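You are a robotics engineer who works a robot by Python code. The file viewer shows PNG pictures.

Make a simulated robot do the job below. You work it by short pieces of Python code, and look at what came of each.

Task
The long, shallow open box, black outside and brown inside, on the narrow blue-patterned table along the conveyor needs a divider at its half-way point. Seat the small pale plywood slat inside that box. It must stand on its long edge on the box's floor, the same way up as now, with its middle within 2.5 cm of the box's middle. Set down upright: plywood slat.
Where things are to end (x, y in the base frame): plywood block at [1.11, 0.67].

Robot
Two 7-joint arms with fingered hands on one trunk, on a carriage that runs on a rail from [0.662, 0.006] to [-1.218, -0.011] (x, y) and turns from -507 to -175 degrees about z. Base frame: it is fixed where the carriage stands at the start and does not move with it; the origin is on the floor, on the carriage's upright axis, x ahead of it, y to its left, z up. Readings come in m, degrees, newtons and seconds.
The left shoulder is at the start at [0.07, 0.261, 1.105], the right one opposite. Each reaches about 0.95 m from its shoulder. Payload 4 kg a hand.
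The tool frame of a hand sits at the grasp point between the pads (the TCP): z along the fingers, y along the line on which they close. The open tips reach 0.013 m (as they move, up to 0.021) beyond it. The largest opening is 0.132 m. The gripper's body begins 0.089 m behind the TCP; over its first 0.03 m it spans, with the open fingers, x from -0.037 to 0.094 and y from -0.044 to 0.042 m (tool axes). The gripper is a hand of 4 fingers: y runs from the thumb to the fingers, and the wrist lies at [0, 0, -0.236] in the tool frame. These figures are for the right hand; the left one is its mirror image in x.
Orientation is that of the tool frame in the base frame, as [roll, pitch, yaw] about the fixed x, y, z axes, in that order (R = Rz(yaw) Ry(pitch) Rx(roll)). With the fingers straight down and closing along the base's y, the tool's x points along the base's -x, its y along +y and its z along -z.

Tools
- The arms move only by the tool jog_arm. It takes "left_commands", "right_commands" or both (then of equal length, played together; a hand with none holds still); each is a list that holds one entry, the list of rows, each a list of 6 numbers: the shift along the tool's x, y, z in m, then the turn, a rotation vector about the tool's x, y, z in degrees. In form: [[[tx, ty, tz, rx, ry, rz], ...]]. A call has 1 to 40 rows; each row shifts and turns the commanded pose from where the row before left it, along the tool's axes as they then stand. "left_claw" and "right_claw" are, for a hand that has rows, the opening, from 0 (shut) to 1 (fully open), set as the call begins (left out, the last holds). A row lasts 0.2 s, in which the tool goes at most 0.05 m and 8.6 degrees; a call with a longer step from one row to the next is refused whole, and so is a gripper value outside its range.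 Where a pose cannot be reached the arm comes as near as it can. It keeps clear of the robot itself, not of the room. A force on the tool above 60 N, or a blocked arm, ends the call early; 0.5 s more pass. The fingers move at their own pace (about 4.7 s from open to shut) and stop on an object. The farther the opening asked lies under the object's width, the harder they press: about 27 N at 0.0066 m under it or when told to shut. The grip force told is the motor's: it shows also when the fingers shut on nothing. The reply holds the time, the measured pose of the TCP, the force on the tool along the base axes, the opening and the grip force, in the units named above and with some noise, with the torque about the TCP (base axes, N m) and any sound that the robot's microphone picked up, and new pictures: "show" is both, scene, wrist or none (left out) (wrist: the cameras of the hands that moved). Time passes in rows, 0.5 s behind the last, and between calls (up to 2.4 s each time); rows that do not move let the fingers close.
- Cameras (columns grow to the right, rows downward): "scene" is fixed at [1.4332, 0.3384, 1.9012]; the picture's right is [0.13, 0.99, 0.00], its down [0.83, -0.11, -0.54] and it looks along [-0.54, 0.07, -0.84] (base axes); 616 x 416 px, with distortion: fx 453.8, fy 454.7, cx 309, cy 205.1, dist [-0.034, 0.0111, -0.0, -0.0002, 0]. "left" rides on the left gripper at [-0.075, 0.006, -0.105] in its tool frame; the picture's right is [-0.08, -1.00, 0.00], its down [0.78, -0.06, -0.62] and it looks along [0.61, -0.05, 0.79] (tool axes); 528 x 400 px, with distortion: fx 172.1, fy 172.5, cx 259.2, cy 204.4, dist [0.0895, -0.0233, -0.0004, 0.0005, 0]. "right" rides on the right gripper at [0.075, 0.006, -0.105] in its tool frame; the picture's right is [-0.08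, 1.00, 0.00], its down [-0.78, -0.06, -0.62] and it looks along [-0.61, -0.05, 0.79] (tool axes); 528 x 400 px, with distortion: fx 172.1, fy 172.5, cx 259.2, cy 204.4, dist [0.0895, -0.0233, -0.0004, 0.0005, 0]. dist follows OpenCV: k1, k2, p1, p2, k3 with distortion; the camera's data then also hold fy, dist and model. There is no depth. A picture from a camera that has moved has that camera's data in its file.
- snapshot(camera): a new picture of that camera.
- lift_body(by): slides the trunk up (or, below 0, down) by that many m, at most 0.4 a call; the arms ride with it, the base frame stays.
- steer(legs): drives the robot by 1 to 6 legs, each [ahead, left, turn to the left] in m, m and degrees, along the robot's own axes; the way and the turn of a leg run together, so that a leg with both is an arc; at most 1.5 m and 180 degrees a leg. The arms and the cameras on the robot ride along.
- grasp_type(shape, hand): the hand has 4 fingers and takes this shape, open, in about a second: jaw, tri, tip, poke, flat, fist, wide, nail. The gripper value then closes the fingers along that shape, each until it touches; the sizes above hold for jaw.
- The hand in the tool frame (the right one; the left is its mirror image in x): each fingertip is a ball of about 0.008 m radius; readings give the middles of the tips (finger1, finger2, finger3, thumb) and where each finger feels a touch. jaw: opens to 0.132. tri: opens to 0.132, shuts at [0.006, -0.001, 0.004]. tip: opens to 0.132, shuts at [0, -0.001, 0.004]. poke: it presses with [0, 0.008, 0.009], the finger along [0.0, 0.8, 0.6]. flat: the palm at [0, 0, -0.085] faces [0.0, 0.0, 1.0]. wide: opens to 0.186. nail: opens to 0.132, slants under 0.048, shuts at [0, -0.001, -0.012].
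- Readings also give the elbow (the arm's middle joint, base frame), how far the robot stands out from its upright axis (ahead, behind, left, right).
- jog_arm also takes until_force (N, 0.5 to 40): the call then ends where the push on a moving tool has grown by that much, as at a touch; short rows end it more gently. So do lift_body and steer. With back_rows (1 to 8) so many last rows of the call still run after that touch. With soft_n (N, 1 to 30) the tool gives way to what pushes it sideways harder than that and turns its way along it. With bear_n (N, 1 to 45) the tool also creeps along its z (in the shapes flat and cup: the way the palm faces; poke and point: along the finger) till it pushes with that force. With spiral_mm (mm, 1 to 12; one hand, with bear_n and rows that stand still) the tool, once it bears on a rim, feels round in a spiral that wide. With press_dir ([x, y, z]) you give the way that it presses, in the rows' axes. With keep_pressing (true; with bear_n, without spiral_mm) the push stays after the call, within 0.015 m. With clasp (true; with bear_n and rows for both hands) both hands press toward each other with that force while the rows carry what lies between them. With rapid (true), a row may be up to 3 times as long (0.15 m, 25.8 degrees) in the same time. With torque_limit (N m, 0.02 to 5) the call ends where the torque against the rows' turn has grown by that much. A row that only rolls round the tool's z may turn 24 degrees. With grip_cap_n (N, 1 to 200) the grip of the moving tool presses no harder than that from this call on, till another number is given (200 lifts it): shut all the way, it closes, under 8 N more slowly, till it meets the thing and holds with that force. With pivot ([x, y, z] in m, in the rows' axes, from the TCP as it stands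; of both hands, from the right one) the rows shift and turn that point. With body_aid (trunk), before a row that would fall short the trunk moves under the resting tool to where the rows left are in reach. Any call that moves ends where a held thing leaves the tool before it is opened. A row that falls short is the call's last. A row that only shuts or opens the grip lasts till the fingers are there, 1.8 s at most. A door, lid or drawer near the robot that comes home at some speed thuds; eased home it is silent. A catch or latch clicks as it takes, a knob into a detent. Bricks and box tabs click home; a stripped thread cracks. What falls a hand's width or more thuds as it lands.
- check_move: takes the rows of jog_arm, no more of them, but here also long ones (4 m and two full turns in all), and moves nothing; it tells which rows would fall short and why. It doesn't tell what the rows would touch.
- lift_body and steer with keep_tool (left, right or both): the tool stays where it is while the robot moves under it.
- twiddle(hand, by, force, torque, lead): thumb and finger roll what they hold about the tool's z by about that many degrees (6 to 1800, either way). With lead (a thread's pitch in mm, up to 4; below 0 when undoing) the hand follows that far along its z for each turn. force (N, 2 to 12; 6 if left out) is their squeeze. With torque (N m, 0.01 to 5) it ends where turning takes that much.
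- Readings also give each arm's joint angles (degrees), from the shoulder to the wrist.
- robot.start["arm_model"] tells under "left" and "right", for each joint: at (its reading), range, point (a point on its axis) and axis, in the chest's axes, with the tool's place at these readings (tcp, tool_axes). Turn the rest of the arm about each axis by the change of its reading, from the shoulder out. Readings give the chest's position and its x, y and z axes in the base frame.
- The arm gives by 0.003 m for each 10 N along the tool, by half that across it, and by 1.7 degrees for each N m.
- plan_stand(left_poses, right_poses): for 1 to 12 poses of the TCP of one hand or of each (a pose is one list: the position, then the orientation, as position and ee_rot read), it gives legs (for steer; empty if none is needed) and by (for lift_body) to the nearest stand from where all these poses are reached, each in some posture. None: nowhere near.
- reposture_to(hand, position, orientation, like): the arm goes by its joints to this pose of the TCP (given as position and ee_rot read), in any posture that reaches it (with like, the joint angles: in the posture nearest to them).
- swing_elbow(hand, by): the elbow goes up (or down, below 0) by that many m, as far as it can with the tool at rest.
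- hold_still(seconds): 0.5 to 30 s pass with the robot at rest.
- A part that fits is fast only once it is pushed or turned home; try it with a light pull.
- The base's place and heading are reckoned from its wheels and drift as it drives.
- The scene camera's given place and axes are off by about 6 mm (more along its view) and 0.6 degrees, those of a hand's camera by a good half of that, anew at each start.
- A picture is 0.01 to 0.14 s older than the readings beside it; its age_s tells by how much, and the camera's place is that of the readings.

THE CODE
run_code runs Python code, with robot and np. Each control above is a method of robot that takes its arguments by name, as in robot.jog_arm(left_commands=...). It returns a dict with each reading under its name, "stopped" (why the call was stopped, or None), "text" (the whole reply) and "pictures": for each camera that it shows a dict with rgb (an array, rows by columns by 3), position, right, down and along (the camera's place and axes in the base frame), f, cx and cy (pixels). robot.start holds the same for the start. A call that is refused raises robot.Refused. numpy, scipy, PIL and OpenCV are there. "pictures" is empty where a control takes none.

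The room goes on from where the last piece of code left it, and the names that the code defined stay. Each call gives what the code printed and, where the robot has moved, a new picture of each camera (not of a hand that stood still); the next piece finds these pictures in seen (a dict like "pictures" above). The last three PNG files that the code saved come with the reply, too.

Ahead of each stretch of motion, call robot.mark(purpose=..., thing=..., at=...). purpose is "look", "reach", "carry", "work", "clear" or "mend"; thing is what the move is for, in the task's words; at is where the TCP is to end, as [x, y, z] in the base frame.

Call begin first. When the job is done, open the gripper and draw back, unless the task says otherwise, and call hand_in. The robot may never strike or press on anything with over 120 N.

Request:
begin()

```text
The code runs in /workdir/runs/start0.
clock: 0.0
left_position: [0.4964, 0.3916, 1.1599]
left_ee_rot: [-180.0, 0.0, 179.9]
left_ft_force: [0.0, 0.7, 0.2]
left_ft_torque: [0.0, -0.02, -0.01]
left_opening: 0.1319
left_grasp_force: 0.0
left_shape: jaw
left_fingertips: [[-0.0233, 0.0745, 0.0045], [-0.0006, 0.0741, 0.0057], [0.0227, 0.0739, 0.0043], [0.0004, -0.0757, 0.0035]]
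left_joint angles: [129.9, 56.9, -101.2, 81.7, -71.2, 115.2, -63.2]
left_elbow: [0.2522, 0.5586, 1.2465]
right_position: [0.6886, -0.0481, 1.1556]
right_ee_rot: [180.0, 0.0, 179.9]
right_ft_force: [0.4, 0.6, 0.2]
right_ft_torque: [0.03, 0.0, 0.0]
right_opening: 0.132
right_grasp_force: 0.1
right_shape: jaw
right_fingertips: [[0.0236, 0.0736, 0.0055], [0.0003, 0.0738, 0.0047], [-0.0224, 0.074, 0.0051], [-0.0001, -0.0748, 0.004]]
right_joint angles: [112.1, -7.7, -74.1, 31.9, 91.5, -115.2, -47.0]
right_elbow: [0.4039, -0.1815, 1.2504]
trunk travel left (down, up): [-0.583, 0.357]
robot x, y, heading: [0.0007, 0.0042, 0.0]
stands out: [0.873, 1.429, 0.627, 0.326]
chest position: [-0.0008, 0.0002, 1.1046]
chest axes: [[1.0, 0.0, 0.0], [0.0, 1.0, 0.0], [0.0, 0.0, 1.0]]
at 0 s; pictures: scene, right, left
```

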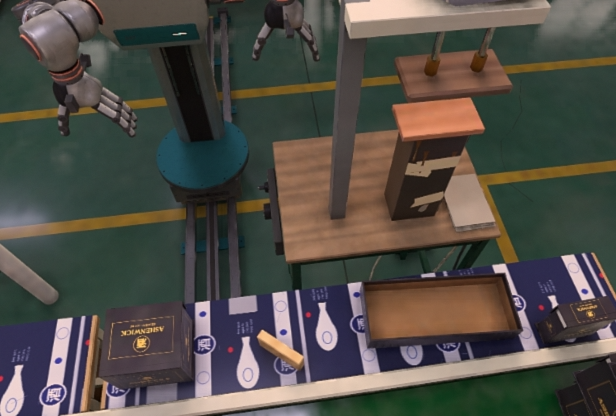

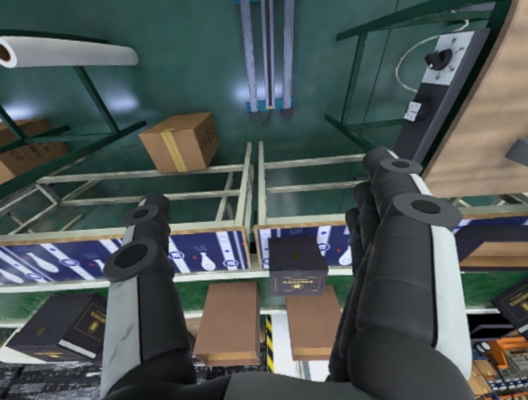

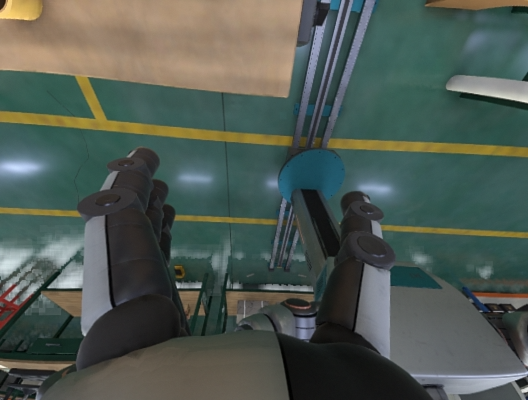

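```python
import cv2, json
from PIL import Image
s=robot.start
print(s.keys())
for k,v in s.items():
    if k not in('pictures','text'): print(k,v)
for k,p in s['pictures'].items():
    print(k,{a:b for a,b in p.items() if a!='rgb'})
im=s['pictures']['scene']['rgb']
Image.fromarray(im).resize((1848,1248),Image.LANCZOS).save('scene3.png')
Image.fromarray(im[300:400,220:340]).resize((1200,1000),Image.BICUBIC).save('slat.png')
Image.fromarray(im[250:370,340:550]).resize((1470,840),Image.BICUBIC).save('box.png')
```

```text
dict_keys(['stopped', 'text', 'clock', 'left_position', 'left_ee_rot', 'left_ft_force', 'left_ft_torque', 'left_opening', 'left_grasp_force', 'left_shape', 'left_fingertips', 'left_joint angles', 'left_elbow', 'right_position', 'right_ee_rot', 'right_ft_force', 'right_ft_torque', 'right_opening', 'right_grasp_force', 'right_shape', 'right_fingertips', 'right_joint angles', 'right_elbow', 'trunk travel left (down, up)', 'robot x, y, heading', 'stands out', 'chest position', 'chest axes', 'pictures', 'arm_model'])
stopped None
clock 0.0
left_position [0.4964, 0.3916, 1.1599]
left_ee_rot [-180.0, 0.0, 179.9]
left_ft_force [0.0, 0.7, 0.2]
left_ft_torque [0.0, -0.02, -0.01]
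left_opening 0.1319
left_grasp_force 0.0
left_shape jaw
left_fingertips [[-0.0233, 0.0745, 0.0045], [-0.0006, 0.0741, 0.0057], [0.0227, 0.0739, 0.0043], [0.0004, -0.0757, 0.0035]]
left_joint angles [129.9, 56.9, -101.2, 81.7, -71.2, 115.2, -63.2]
left_elbow [0.2522, 0.5586, 1.2465]
right_position [0.6886, -0.0481, 1.1556]
right_ee_rot [180.0, 0.0, 179.9]
right_ft_force [0.4, 0.6, 0.2]
right_ft_torque [0.03, 0.0, 0.0]
right_opening 0.132
right_grasp_force 0.1
right_shape jaw
right_fingertips [[0.0236, 0.0736, 0.0055], [0.0003, 0.0738, 0.0047], [-0.0224, 0.074, 0.0051], [-0.0001, -0.0748, 0.004]]
right_joint angles [112.1, -7.7, -74.1, 31.9, 91.5, -115.2, -47.0]
right_elbow [0.4039, -0.1815, 1.2504]
trunk travel left (down, up) [-0.583, 0.357]
robot x, y, heading [0.0007, 0.0042, 0.0]
stands out [0.873, 1.429, 0.627, 0.326]
chest position [-0.0008, 0.0002, 1.1046]
chest axes [[1.0, 0.0, 0.0], [0.0, 1.0, 0.0], [0.0, 0.0, 1.0]]
arm_model {'left': {'at': [129.89, 56.94, -101.16, 81.71, -71.21, 115.16, -63.16], 'range': [[-66.0, 170.0], [-23.0, 147.0], [-147.0, 147.0], [2.0, 144.0], [-164.0, 164.0], [-115.0, 115.0], [-172.0, 172.0]], 'point': [[0.07, 0.1879, 0.0], [0.07, 0.261, 0.0], [0.1168, 0.3547, 0.0391], [0.2496, 0.5565, 0.1422], [0.3445, 0.5417, 0.1963], [0.4968, 0.3921, 0.2919], [0.4968, 0.3921, 0.2369]], 'axis': [[0.0, -1.0, 0.0], [-0.6413, 0.0, 0.7673], [-0.4185, -0.8381, -0.3498], [0.5046, 0.1056, -0.8568], [-0.8076, 0.4086, -0.4253], [0.4515, 0.8923, -0.0001], [-0.0001, 0.0001, 1.0]], 'slides': [False, False, False, False, False, False, False], 'tcp': [0.4968, 0.3921, 0.0555], 'tool_axes': [[-1.0, 0.0, -0.0001], [0.0, 1.0, -0.0001], [0.0001, -0.0001, -1.0]]}, 'right': {'at': [112.12, -7.66, -74.13, 31.92, 91.47, -115.17, -46.95], 'range': [[-66.0, 170.0], [-23.0, 147.0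], [-147.0, 147.0], [2.0, 144.0], [-164.0, 164.0], [-115.0, 115.0], [-172.0, 172.0]], 'point': [[0.07, -0.1879, 0.0], [0.07, -0.261, 0.0], [0.1726, -0.2461, 0.0417], [0.4051, -0.1815, 0.1455], [0.4962, -0.1394, 0.1912], [0.6891, -0.0481, 0.2867], [0.6891, -0.0481, 0.2317]], 'axis': [[0.0, -1.0, 0.0], [0.3766, 0.0, -0.9264], [0.9181, 0.1333, 0.3732], [-0.3285, -0.2711, 0.9048], [0.662, 0.6172, 0.4252], [0.682, -0.7314, 0.0], [0.0, -0.0001, -1.0]], 'slides': [False, False, False, False, False, False, False], 'tcp': [0.6891, -0.0481, 0.0504], 'tool_axes': [[-1.0, 0.0009, 0.0], [0.0009, 1.0, -0.0001], [0.0, -0.0001, -1.0]]}}
scene {'position': array([1.4332, 0.3384, 1.9012]), 'right': array([0.1281, 0.9918, 0.    ]), 'down': array([ 0.8332, -0.1076, -0.5424]), 'along': array([-0.5379,  0.0695, -0.8401]), 'f': 453.8, 'cx': 309.0, 'cy': 205.1, 'fy': 454.7, 'dist': array([-0.034 ,  0.0111, -0.    , -0.0002,  0.    ]), 'model': 'radial', 'age_s': 0.082}
right {'position': array([ 0.6142, -0.0424,  1.2611]), 'right': array([ 0.0784,  0.9969, -0.    ]), 'down': array([ 0.7842, -0.0617,  0.6175]), 'along': array([ 0.6156, -0.0485, -0.7866]), 'f': 172.1, 'cx': 259.2, 'cy': 204.4, 'fy': 172.5, 'dist': array([ 0.0895, -0.0233, -0.0004,  0.0005,  0.    ]), 'model': 'radial', 'age_s': 0.086}
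left {'position': array([0.5707, 0.3975, 1.2661]), 'right': array([ 7.80e-02, -9.97e-01, -4.00e-04]), 'down': array([-0.7843, -0.0615,  0.6173]), 'along': array([-0.6154, -0.0479, -0.7868]), 'f': 172.1, 'cx': 259.2, 'cy': 204.4, 'fy': 172.5, 'dist': array([ 0.0895, -0.0233, -0.0004,  0.0005,  0.    ]), 'model': 'radial', 'age_s': 0.082}
at 0 s; pictures: scene3.png, slat.png, box.png
```

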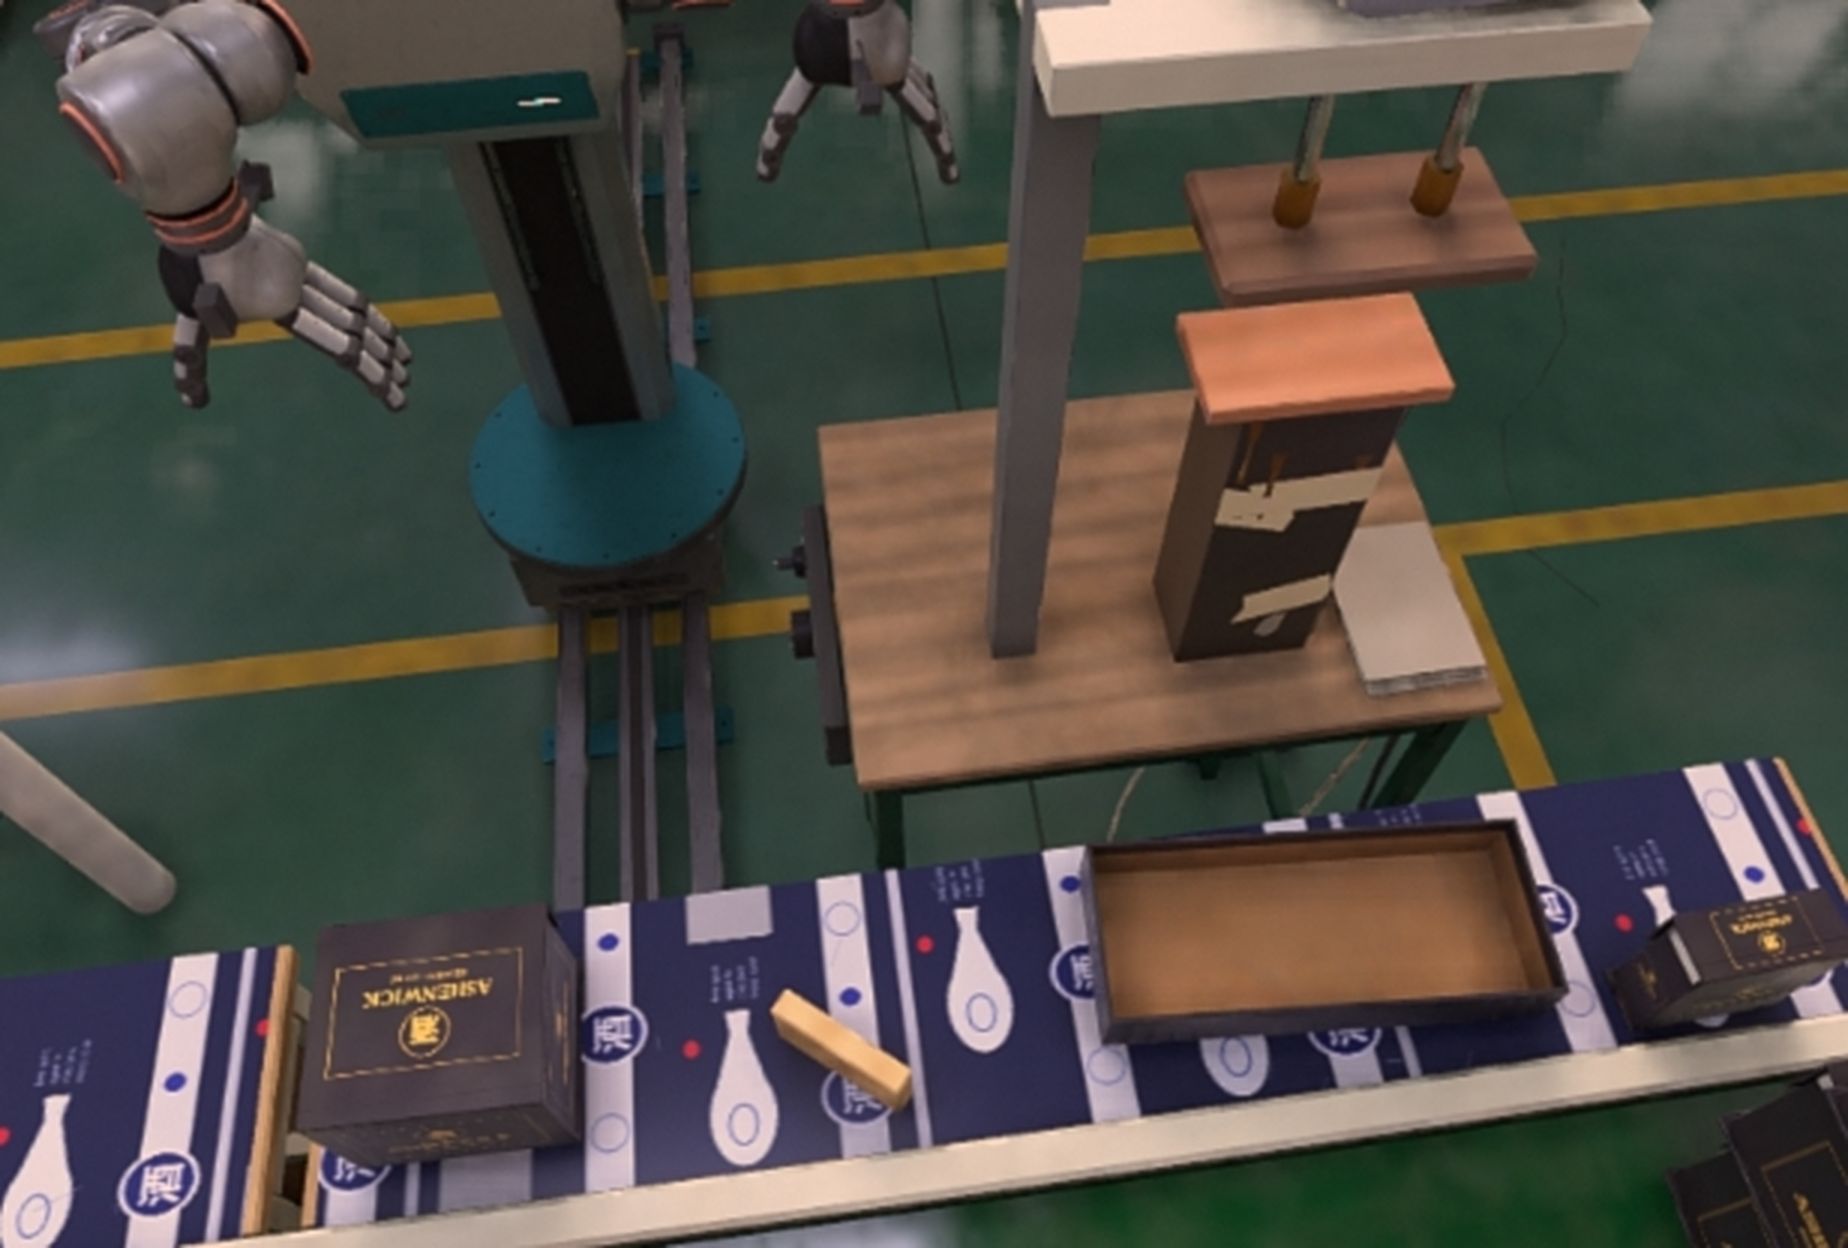

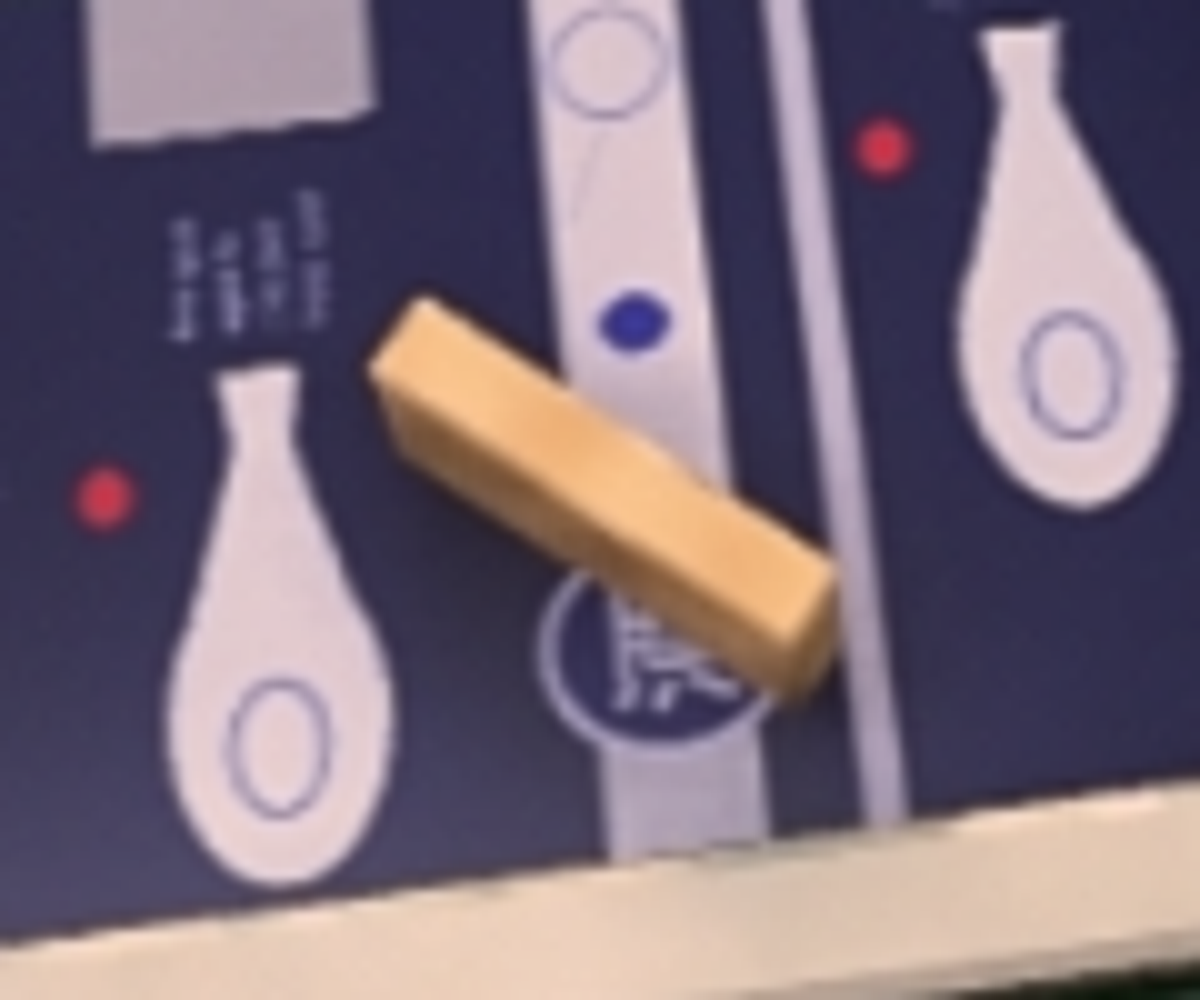

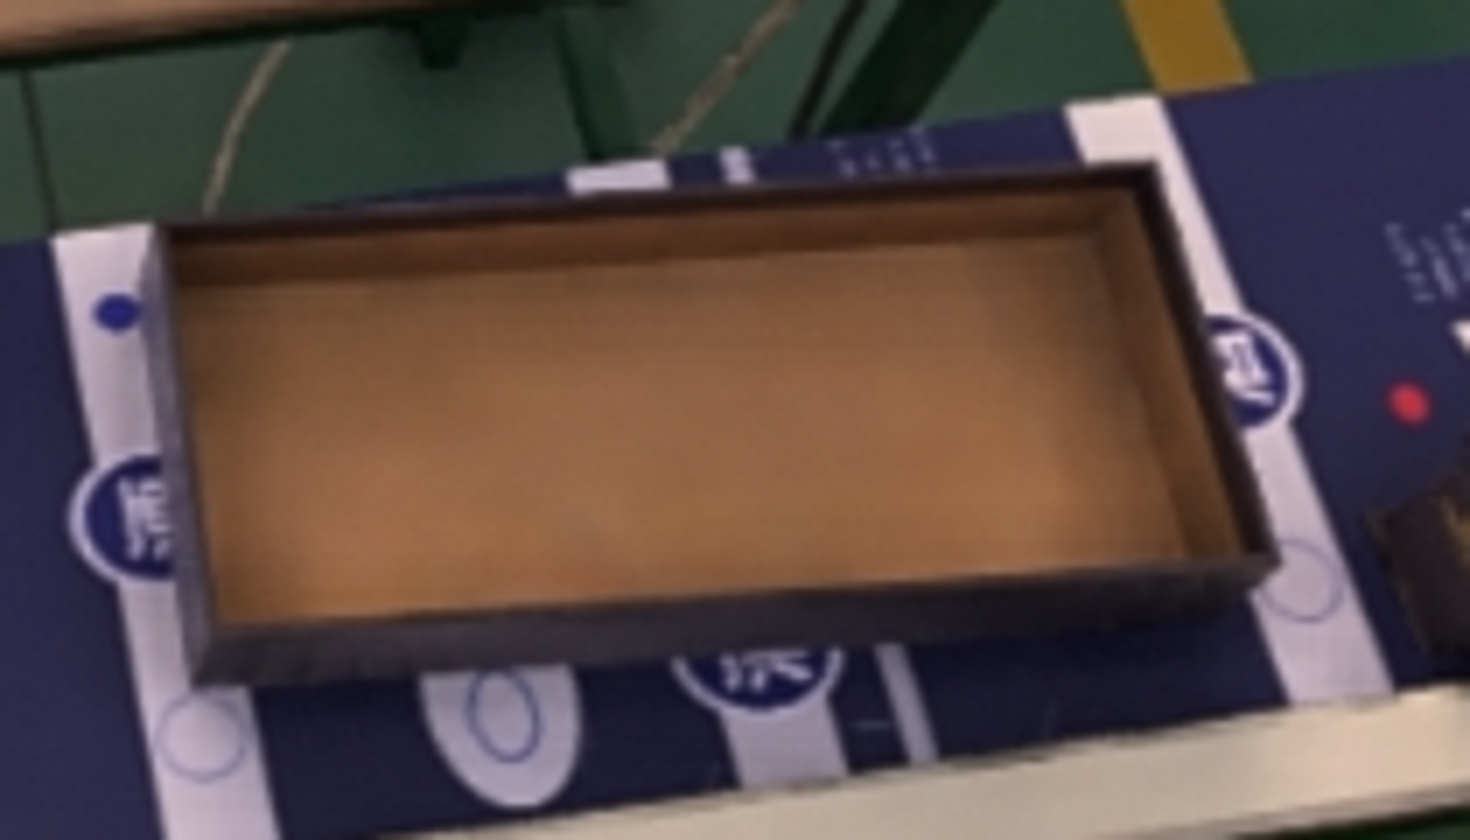

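```python
from scipy.spatial.transform import Rotation as Rot
def K(p): return np.array([[p['f'],0,p['cx']],[0,p.get('fy',p['f']),p['cy']],[0,0,1.]])
def Rc(p): return np.array([p['right'],p['down'],p['along']]).T
def ray(p,u,v):
    n=cv2.undistortPointsIter(np.array([[[u,v]]],float),K(p),np.array(p['dist'],float),None,None,(cv2.TERM_CRITERIA_COUNT|cv2.TERM_CRITERIA_EPS,100,1e-9))[0,0]
    d=Rc(p)@np.array([n[0],n[1],1]); return np.array(p['position']),d/np.linalg.norm(d)
def onz(p,u,v,z):
    o,d=ray(p,u,v); return o+d*(z-o[2])/d[2]
def proj(p,X):
    X=np.atleast_2d(X).astype(float); c=(X-p['position'])@Rc(p)
    uv,_=cv2.projectPoints(c,np.zeros(3),np.zeros(3),K(p),np.array(p['dist'],float)); return uv[:,0]
def tri(obs):
    A=np.zeros((3,3));b=np.zeros(3);rs=[]
    for p,u,v in obs:
        o,d=ray(p,u,v);M=np.eye(3)-np.outer(d,d);A+=M;b+=M@o;rs.append((o,M))
    X=np.linalg.solve(A,b); return X,[np.linalg.norm(M@(X-o)) for o,M in rs]
def avg(cam,n=8):
    ps=[robot.snapshot(camera=cam)['pictures'][cam] for _ in range(n)]
    p=dict(ps[-1]); p['rgb']=np.mean([q['rgb'].astype(float) for q in ps],0).round().astype(np.uint8)
    for k in('position','right','down','along'): p[k]=np.mean([q[k] for q in ps],0)
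    return p
def crop(p,u0,v0,u1,v1,sc,name,gam=1.0,pts=None,step=10):
    im=p['rgb'][v0:v1,u0:u1].astype(float)/255
    im=(im**gam*255).astype(np.uint8)
    im=cv2.resize(im,None,fx=sc,fy=sc,interpolation=cv2.INTER_CUBIC)
    for u in range((u0+step-1)//step*step,u1,step):
        x=int((u-u0+.5)*sc); cv2.line(im,(x,0),(x,8),(255,255,0),1); cv2.putText(im,str(u),(x-12,20),0,.4,(255,255,0),1)
    for v in range((v0+step-1)//step*step,v1,step):
        y=int((v-v0+.5)*sc); cv2.line(im,(0,y),(8,y),(255,255,0),1); cv2.putText(im,str(v),(10,y+4),0,.4,(255,255,0),1)
    if pts is not None:
        for (u,v) in pts: cv2.circle(im,(int((u-u0+.5)*sc),int((v-v0+.5)*sc)),3,(0,255,0),1)
    Image.fromarray(im).save(name)
np.set_printoptions(precision=4,suppress=True)
S0=avg('scene');R0=avg('right');L0=avg('left')
crop(R0,230,200,400,310,9,'r1.png',0.8)
crop(R0,420,180,528,300,9,'r2.png',0.7)
crop(S0,90,270,330,416,7,'s1.png',0.8)
```

```text
at 0 s; pictures: r1.png, r2.png, s1.png
```

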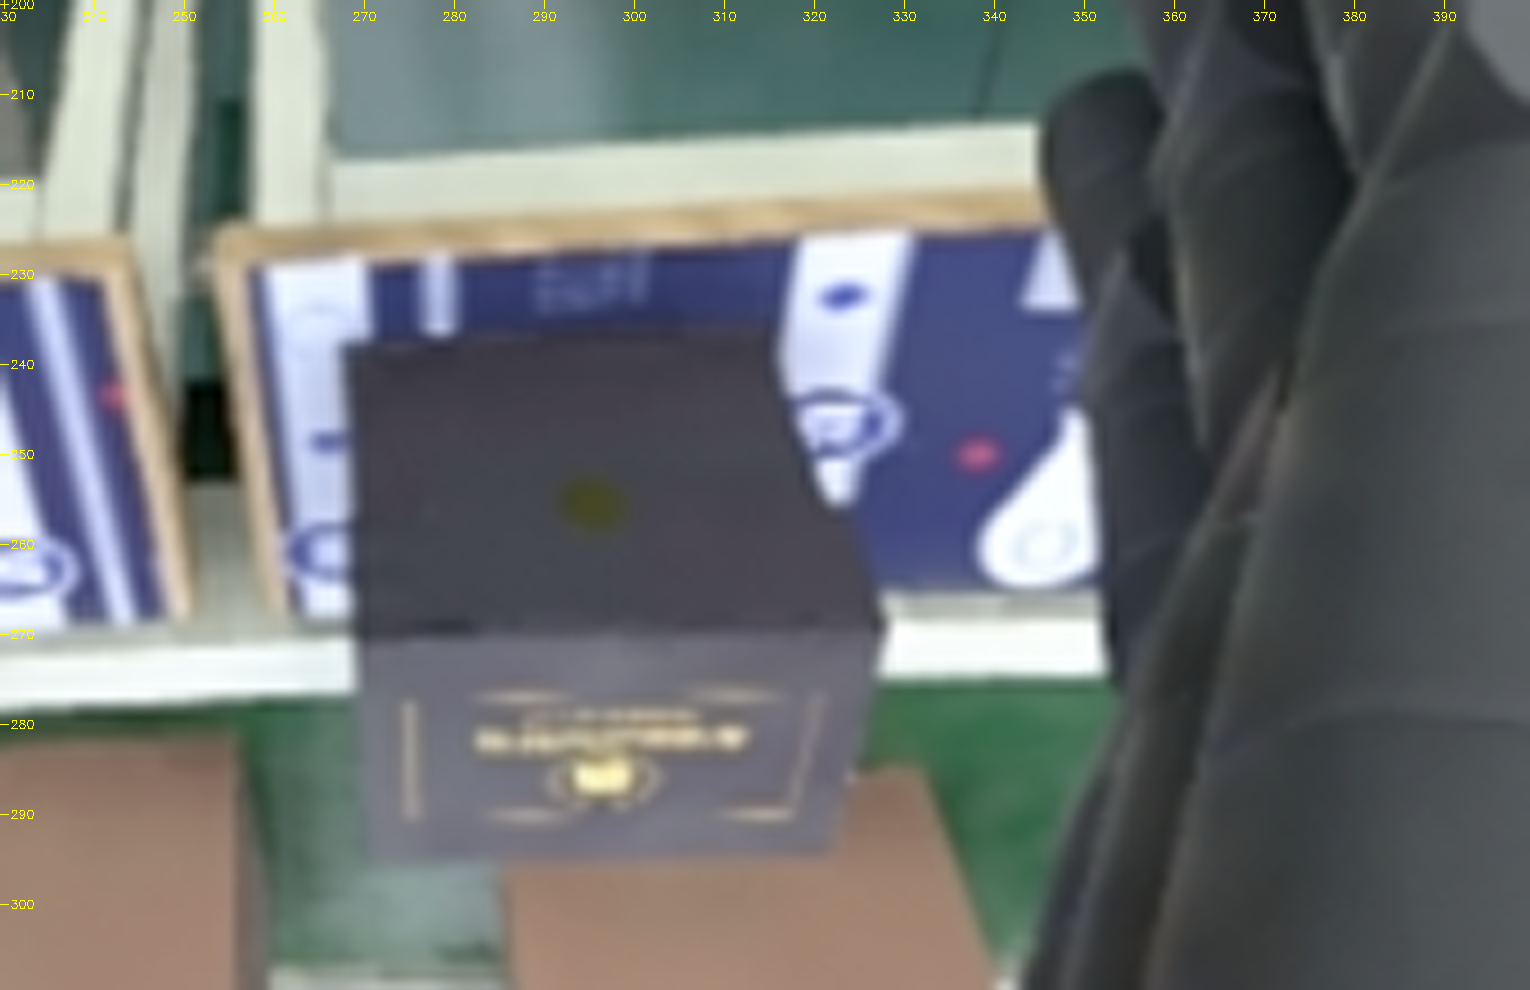

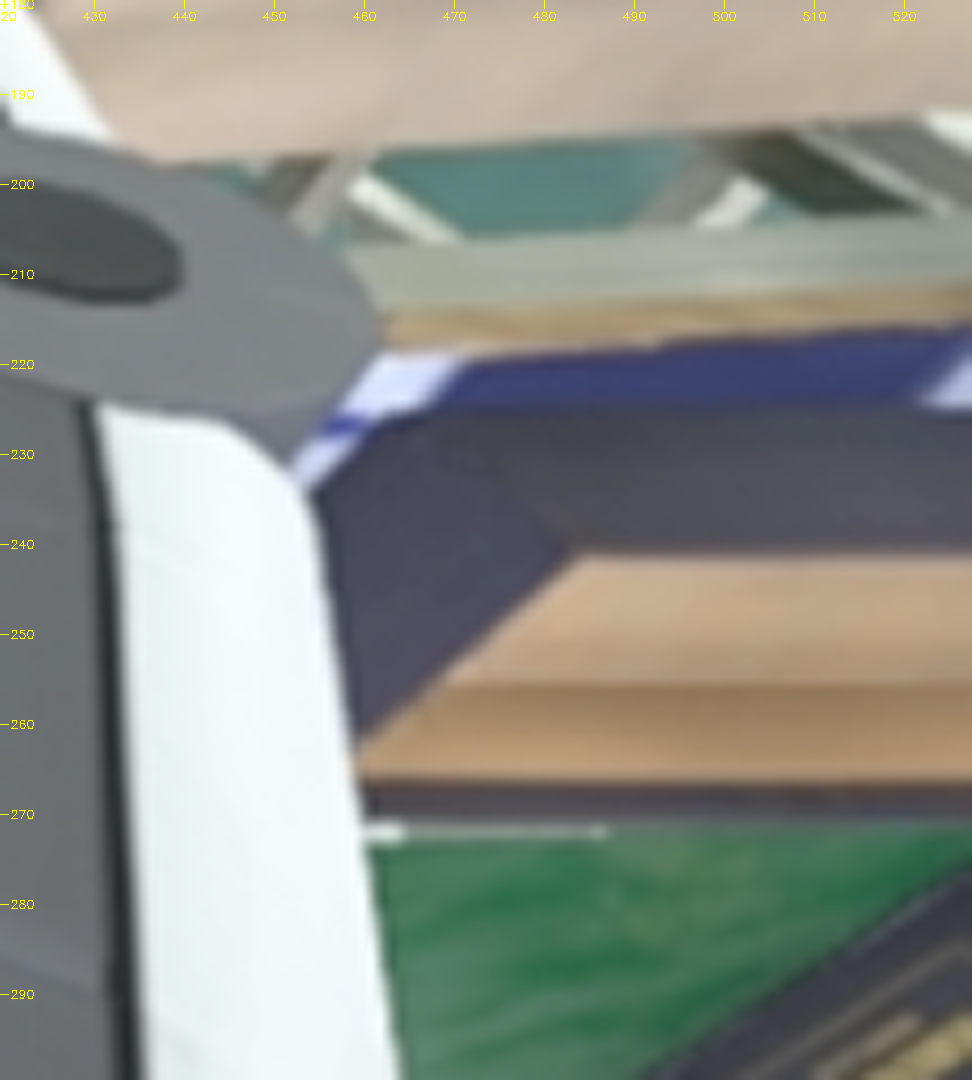

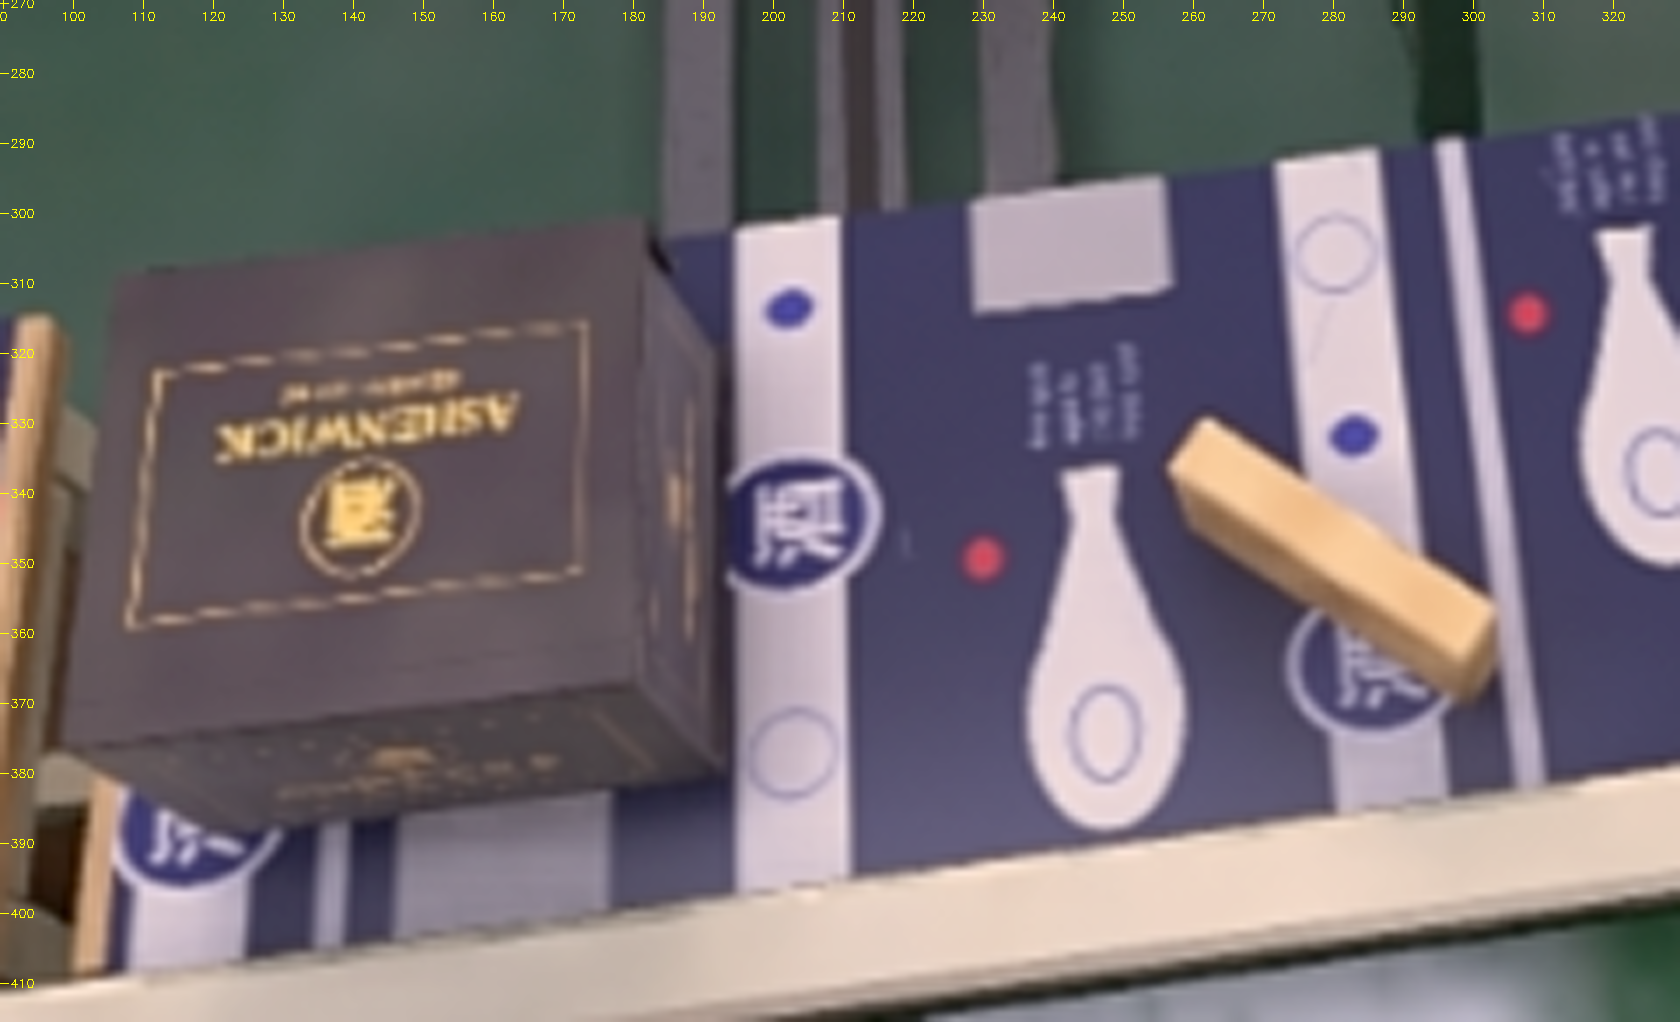

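```python
pairs={'red':((230,349.4),(338.2,250)),'blue':((202.2,313.6),(323.2,232.3)),'blue2':((356.4,294.2),(457.5,226.8)),
'grey':((228.7,314.4),(343,233.7)),'box_tl':((106,308.7),(268.8,270.5)),'box_tr':((181.7,300.7),(328.3,269.3)),'box_br':((180.7,367.3),(321.8,294.3)),'box_bl':((99,376.5),(270.5,295)),
'red0':((87.3,342.3),(242.4,243.5)),'rim_in_nearL':((364,284.4),(483.5,241.2))}
for k,(a,b) in pairs.items(): print(k,*tri([(S0,*a),(R0,*b)]))
crop(S0,350,260,540,360,9,'s2.png',0.6)
crop(S0,250,0,560,280,5,'s3.png',0.8,step=20)
crop(R0,330,0,528,220,6,'r3.png',0.8,step=20)
```

```text
red [1.1364 0.1956 0.8765] [np.float64(0.003373850126284444), np.float64(0.0033738501262846)]
blue [1.0446 0.1334 0.8748] [np.float64(0.003701655949395393), np.float64(0.0037016559493953825)]
blue2 [1.0426 0.5032 0.8776] [np.float64(0.00036348118974350305), np.float64(0.0003634811897434398)]
grey [1.0546 0.1955 0.8755] [np.float64(0.0033952666528008543), np.float64(0.003395266652800802)]
box_tl [ 1.0532 -0.0456  0.9941] [np.float64(0.0053365512363175915), np.float64(0.005336551236317622)]
box_tr [1.0567 0.1135 0.9949] [np.float64(0.0043719577957300505), np.float64(0.004371957795730205)]
box_br [1.1936 0.1139 0.9955] [np.float64(0.004661650423738392), np.float64(0.0046616504237385475)]
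box_bl [ 1.1906 -0.0457  0.9943] [np.float64(0.006401152583026978), np.float64(0.006401152583027051)]
red0 [ 1.0788 -0.1308  0.8749] [np.float64(0.006555873994836498), np.float64(0.0065558739948366205)]
rim_in_nearL [1.0414 0.5171 0.933 ] [np.float64(0.0019857161907395823), np.float64(0.0019857161907397385)]
at 0 s; pictures: s2.png, s3.png, r3.png
```

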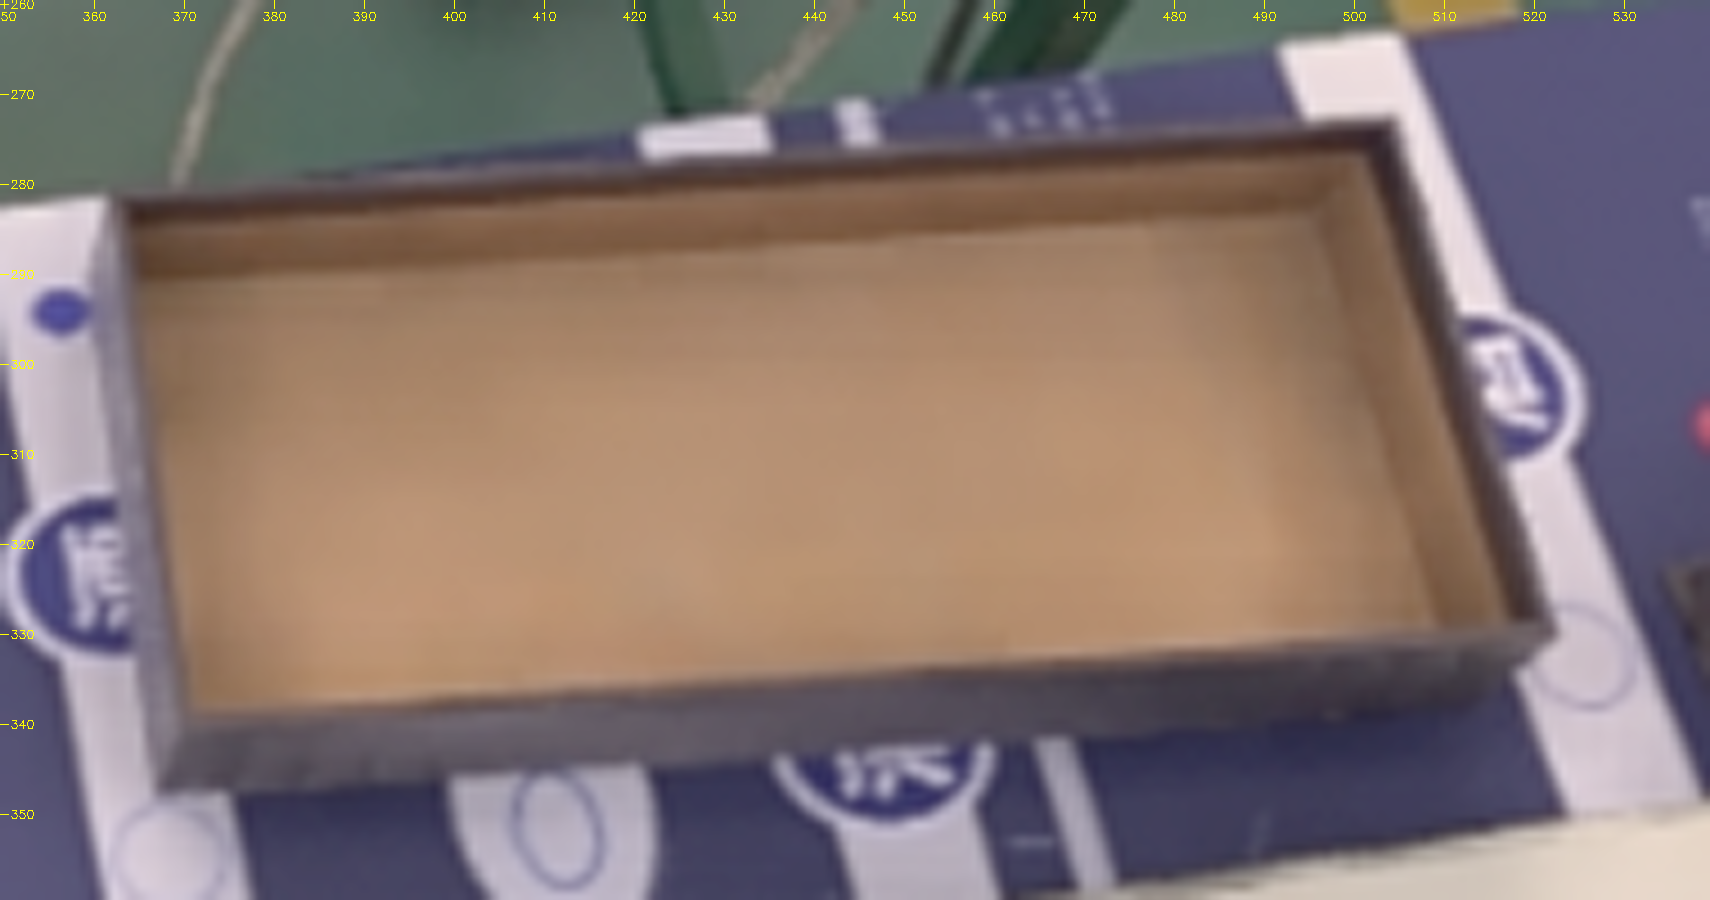

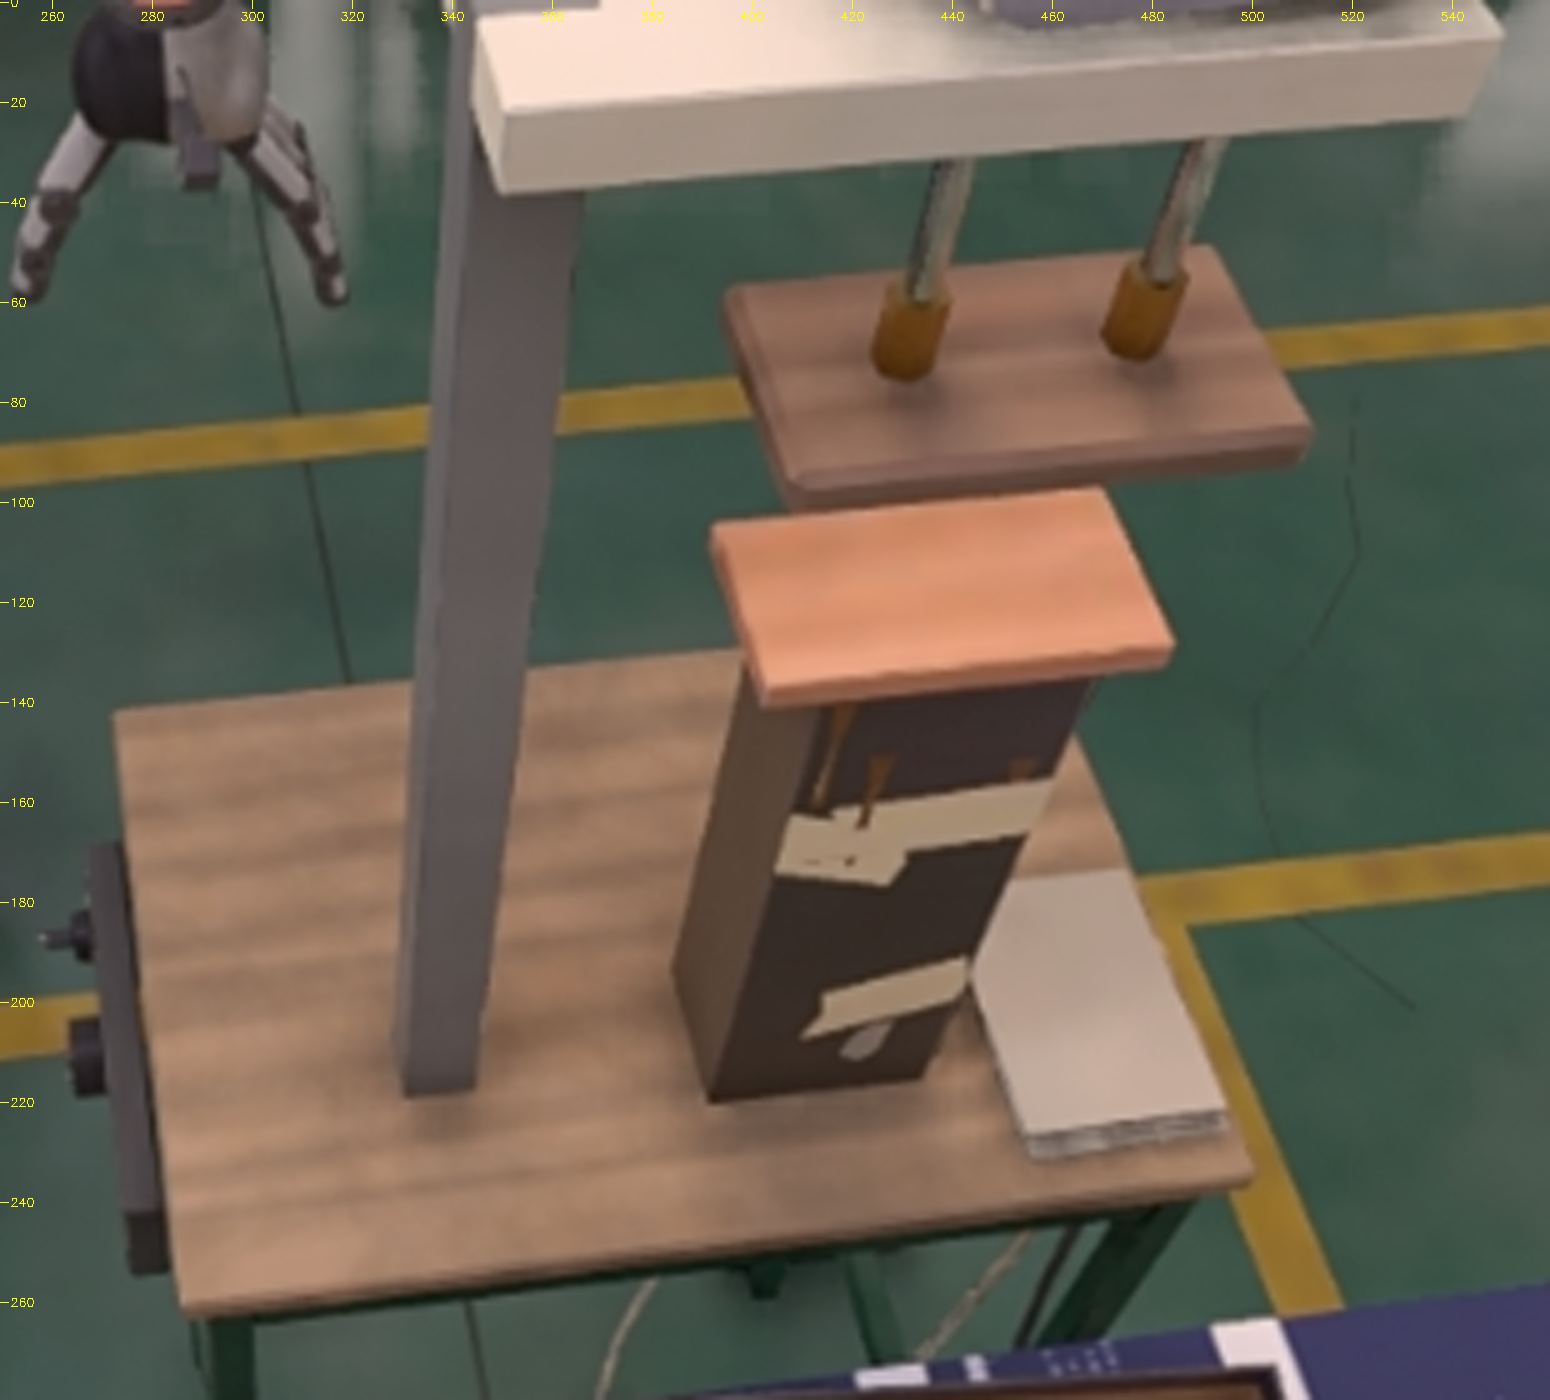

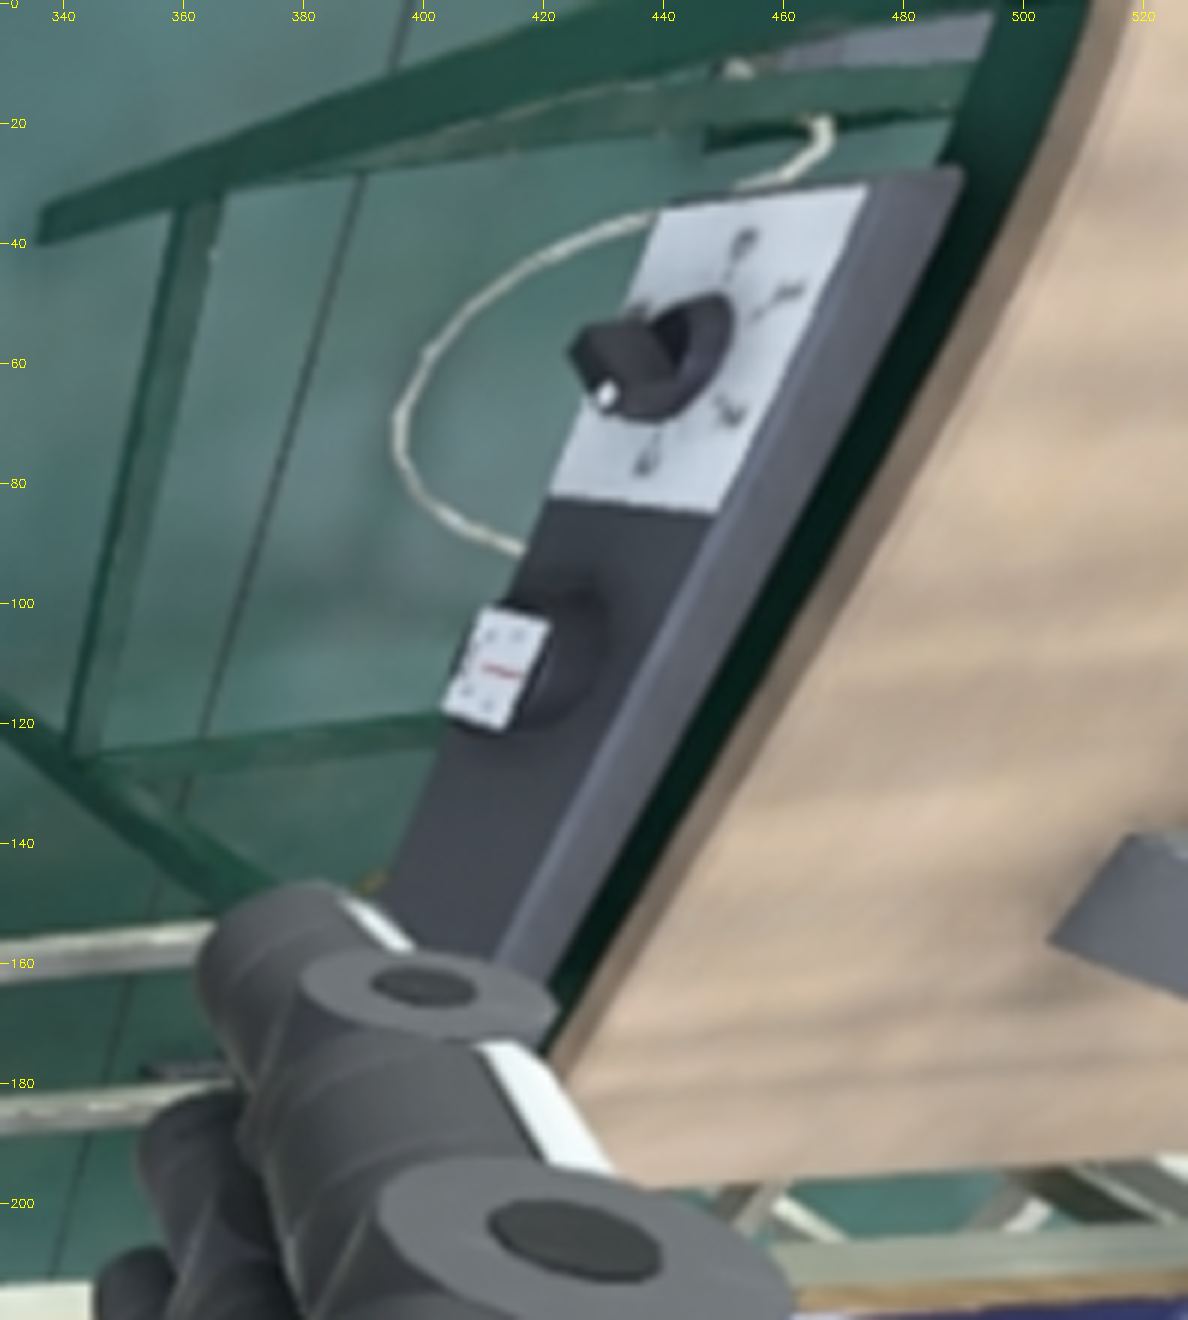

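```python
print('post base',*tri([(S0,330,218.5),(R0,504,156)]))
print('table corner',*tri([(S0,272.3,142),(L0,288,97)]))
zt=0.876
for z in(0.88,):
    for n,uv in dict(post1=(330,218.5),post2=(344.6,217.3),post0=(328,208),t1=(272.3,142),t2=(286,260.5),t3=(500,234),b1=(391.5,220),b2=(434,215),b0=(384,194)).items(): print(n,onz(S0,*uv,z))
# box
for n,uv in dict(o1=(361.8,281),o2=(504.3,272.5),o3=(522.3,330),o4=(370,340)).items(): print(n,onz(S0,*uv,0.933))
print('bottom',onz(S0,367.3,347.7,zt))
# slat
top=[(262,329.2),(256.4,336.3),(298.2,364.5),(303.5,357)]
for z in (0.91,0.92,0.93):
    P=np.array([onz(S0,*uv,z) for uv in top]);print(z,P,P.mean(0))
print('slat bottom',onz(S0,298.8,370,zt),onz(S0,260,344.5,zt))
# head of the press
for z in (1.3,1.35,1.4,1.45,1.5,1.55):
    print(z,onz(S0,349,38,z),onz(S0,350,22,z),onz(S0,550,7,z),onz(S0,345,3,z))
for z in (1.1,1.15,1.2,1.25,1.3): print(z,onz(S0,402,138,z),onz(S0,484,128,z),onz(S0,392,104,z),onz(S0,407,97,z),onz(S0,512,86,z))
Image.fromarray(L0['rgb']).resize((1584,1200),Image.BICUBIC).save('l.png')
Image.fromarray(R0['rgb']).resize((1584,1200),Image.BICUBIC).save('r.png')
```

```text
post base [0.8247 0.4735 0.8763] [np.float64(0.0011111860105228963), np.float64(0.0011111860105229288)]
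table corner [0.5258 0.3405 0.8575] [np.float64(0.0037408932797225757), np.float64(0.0037408932797225796)]
post1 [0.8279 0.4723 0.88  ]
post2 [0.8292 0.511  0.88  ]
post0 [0.795 0.472 0.88 ]
t1 [0.5466 0.344  0.88  ]
t2 [0.9342 0.3453 0.88  ]
t3 [0.9308 0.9018 0.88  ]
b1 [0.8532 0.6318 0.88  ]
b2 [0.8526 0.7473 0.88  ]
b0 [0.7699 0.6301 0.88  ]
o1 [1.0341 0.5122 0.933 ]
o2 [1.0568 0.8464 0.933 ]
o3 [1.1927 0.8373 0.933 ]
o4 [1.1697 0.504  0.933 ]
bottom [1.1705 0.5043 0.876 ]
0.91 [[1.1092 0.2753 0.91  ]
 [1.1234 0.2619 0.91  ]
 [1.1951 0.346  0.91  ]
 [1.1809 0.3591 0.91  ]] [1.1522 0.3106 0.91  ]
0.92 [[1.1124 0.2759 0.92  ]
 [1.1266 0.2627 0.92  ]
 [1.1975 0.346  0.92  ]
 [1.1835 0.3589 0.92  ]] [1.155  0.3109 0.92  ]
0.93 [[1.1157 0.2766 0.93  ]
 [1.1297 0.2634 0.93  ]
 [1.1999 0.3459 0.93  ]
 [1.186  0.3587 0.93  ]] [1.1578 0.3112 0.93  ]
slat bottom [1.1987 0.3463 0.876 ] [1.1324 0.2661 0.876 ]
1.3 [0.6494 0.5236 1.3   ] [0.5964 0.5353 1.3   ] [0.595  0.9907 1.3   ] [0.5271 0.5365 1.3   ]
1.35 [0.7146 0.5082 1.35  ] [0.666  0.5189 1.35  ] [0.6647 0.9364 1.35  ] [0.6024 0.5201 1.35  ]
1.4 [0.7797 0.4928 1.4   ] [0.7356 0.5026 1.4   ] [0.7344 0.8822 1.4   ] [0.6778 0.5036 1.4   ]
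1.45 [0.8449 0.4774 1.45  ] [0.8052 0.4862 1.45  ] [0.8041 0.8279 1.45  ] [0.7531 0.4871 1.45  ]
1.5 [0.9101 0.462  1.5   ] [0.8748 0.4698 1.5   ] [0.8739 0.7737 1.5   ] [0.8285 0.4706 1.5   ]
1.55 [0.9753 0.4466 1.55  ] [0.9443 0.4534 1.55  ] [0.9436 0.7194 1.55  ] [0.9039 0.4541 1.55  ]
1.1 [0.7639 0.6433 1.1   ] [0.7577 0.8449 1.1   ] [0.6531 0.6452 1.1   ] [0.634 0.688 1.1  ] [0.628  0.9657 1.1   ]
1.15 [0.8056 0.6242 1.15  ] [0.7998 0.8133 1.15  ] [0.7018 0.6261 1.15  ] [0.6839 0.6662 1.15  ] [0.6783 0.9265 1.15  ]
1.2 [0.8474 0.6052 1.2   ] [0.842  0.7817 1.2   ] [0.7505 0.6069 1.2   ] [0.7338 0.6444 1.2   ] [0.7285 0.8874 1.2   ]
1.25 [0.8892 0.5862 1.25  ] [0.8841 0.7501 1.25  ] [0.7992 0.5878 1.25  ] [0.7836 0.6226 1.25  ] [0.7788 0.8482 1.25  ]
1.3 [0.9309 0.5672 1.3   ] [0.9263 0.7185 1.3   ] [0.8479 0.5686 1.3   ] [0.8335 0.6007 1.3   ] [0.829  0.8091 1.3   ]
at 0 s; pictures: l.png, r.png
```

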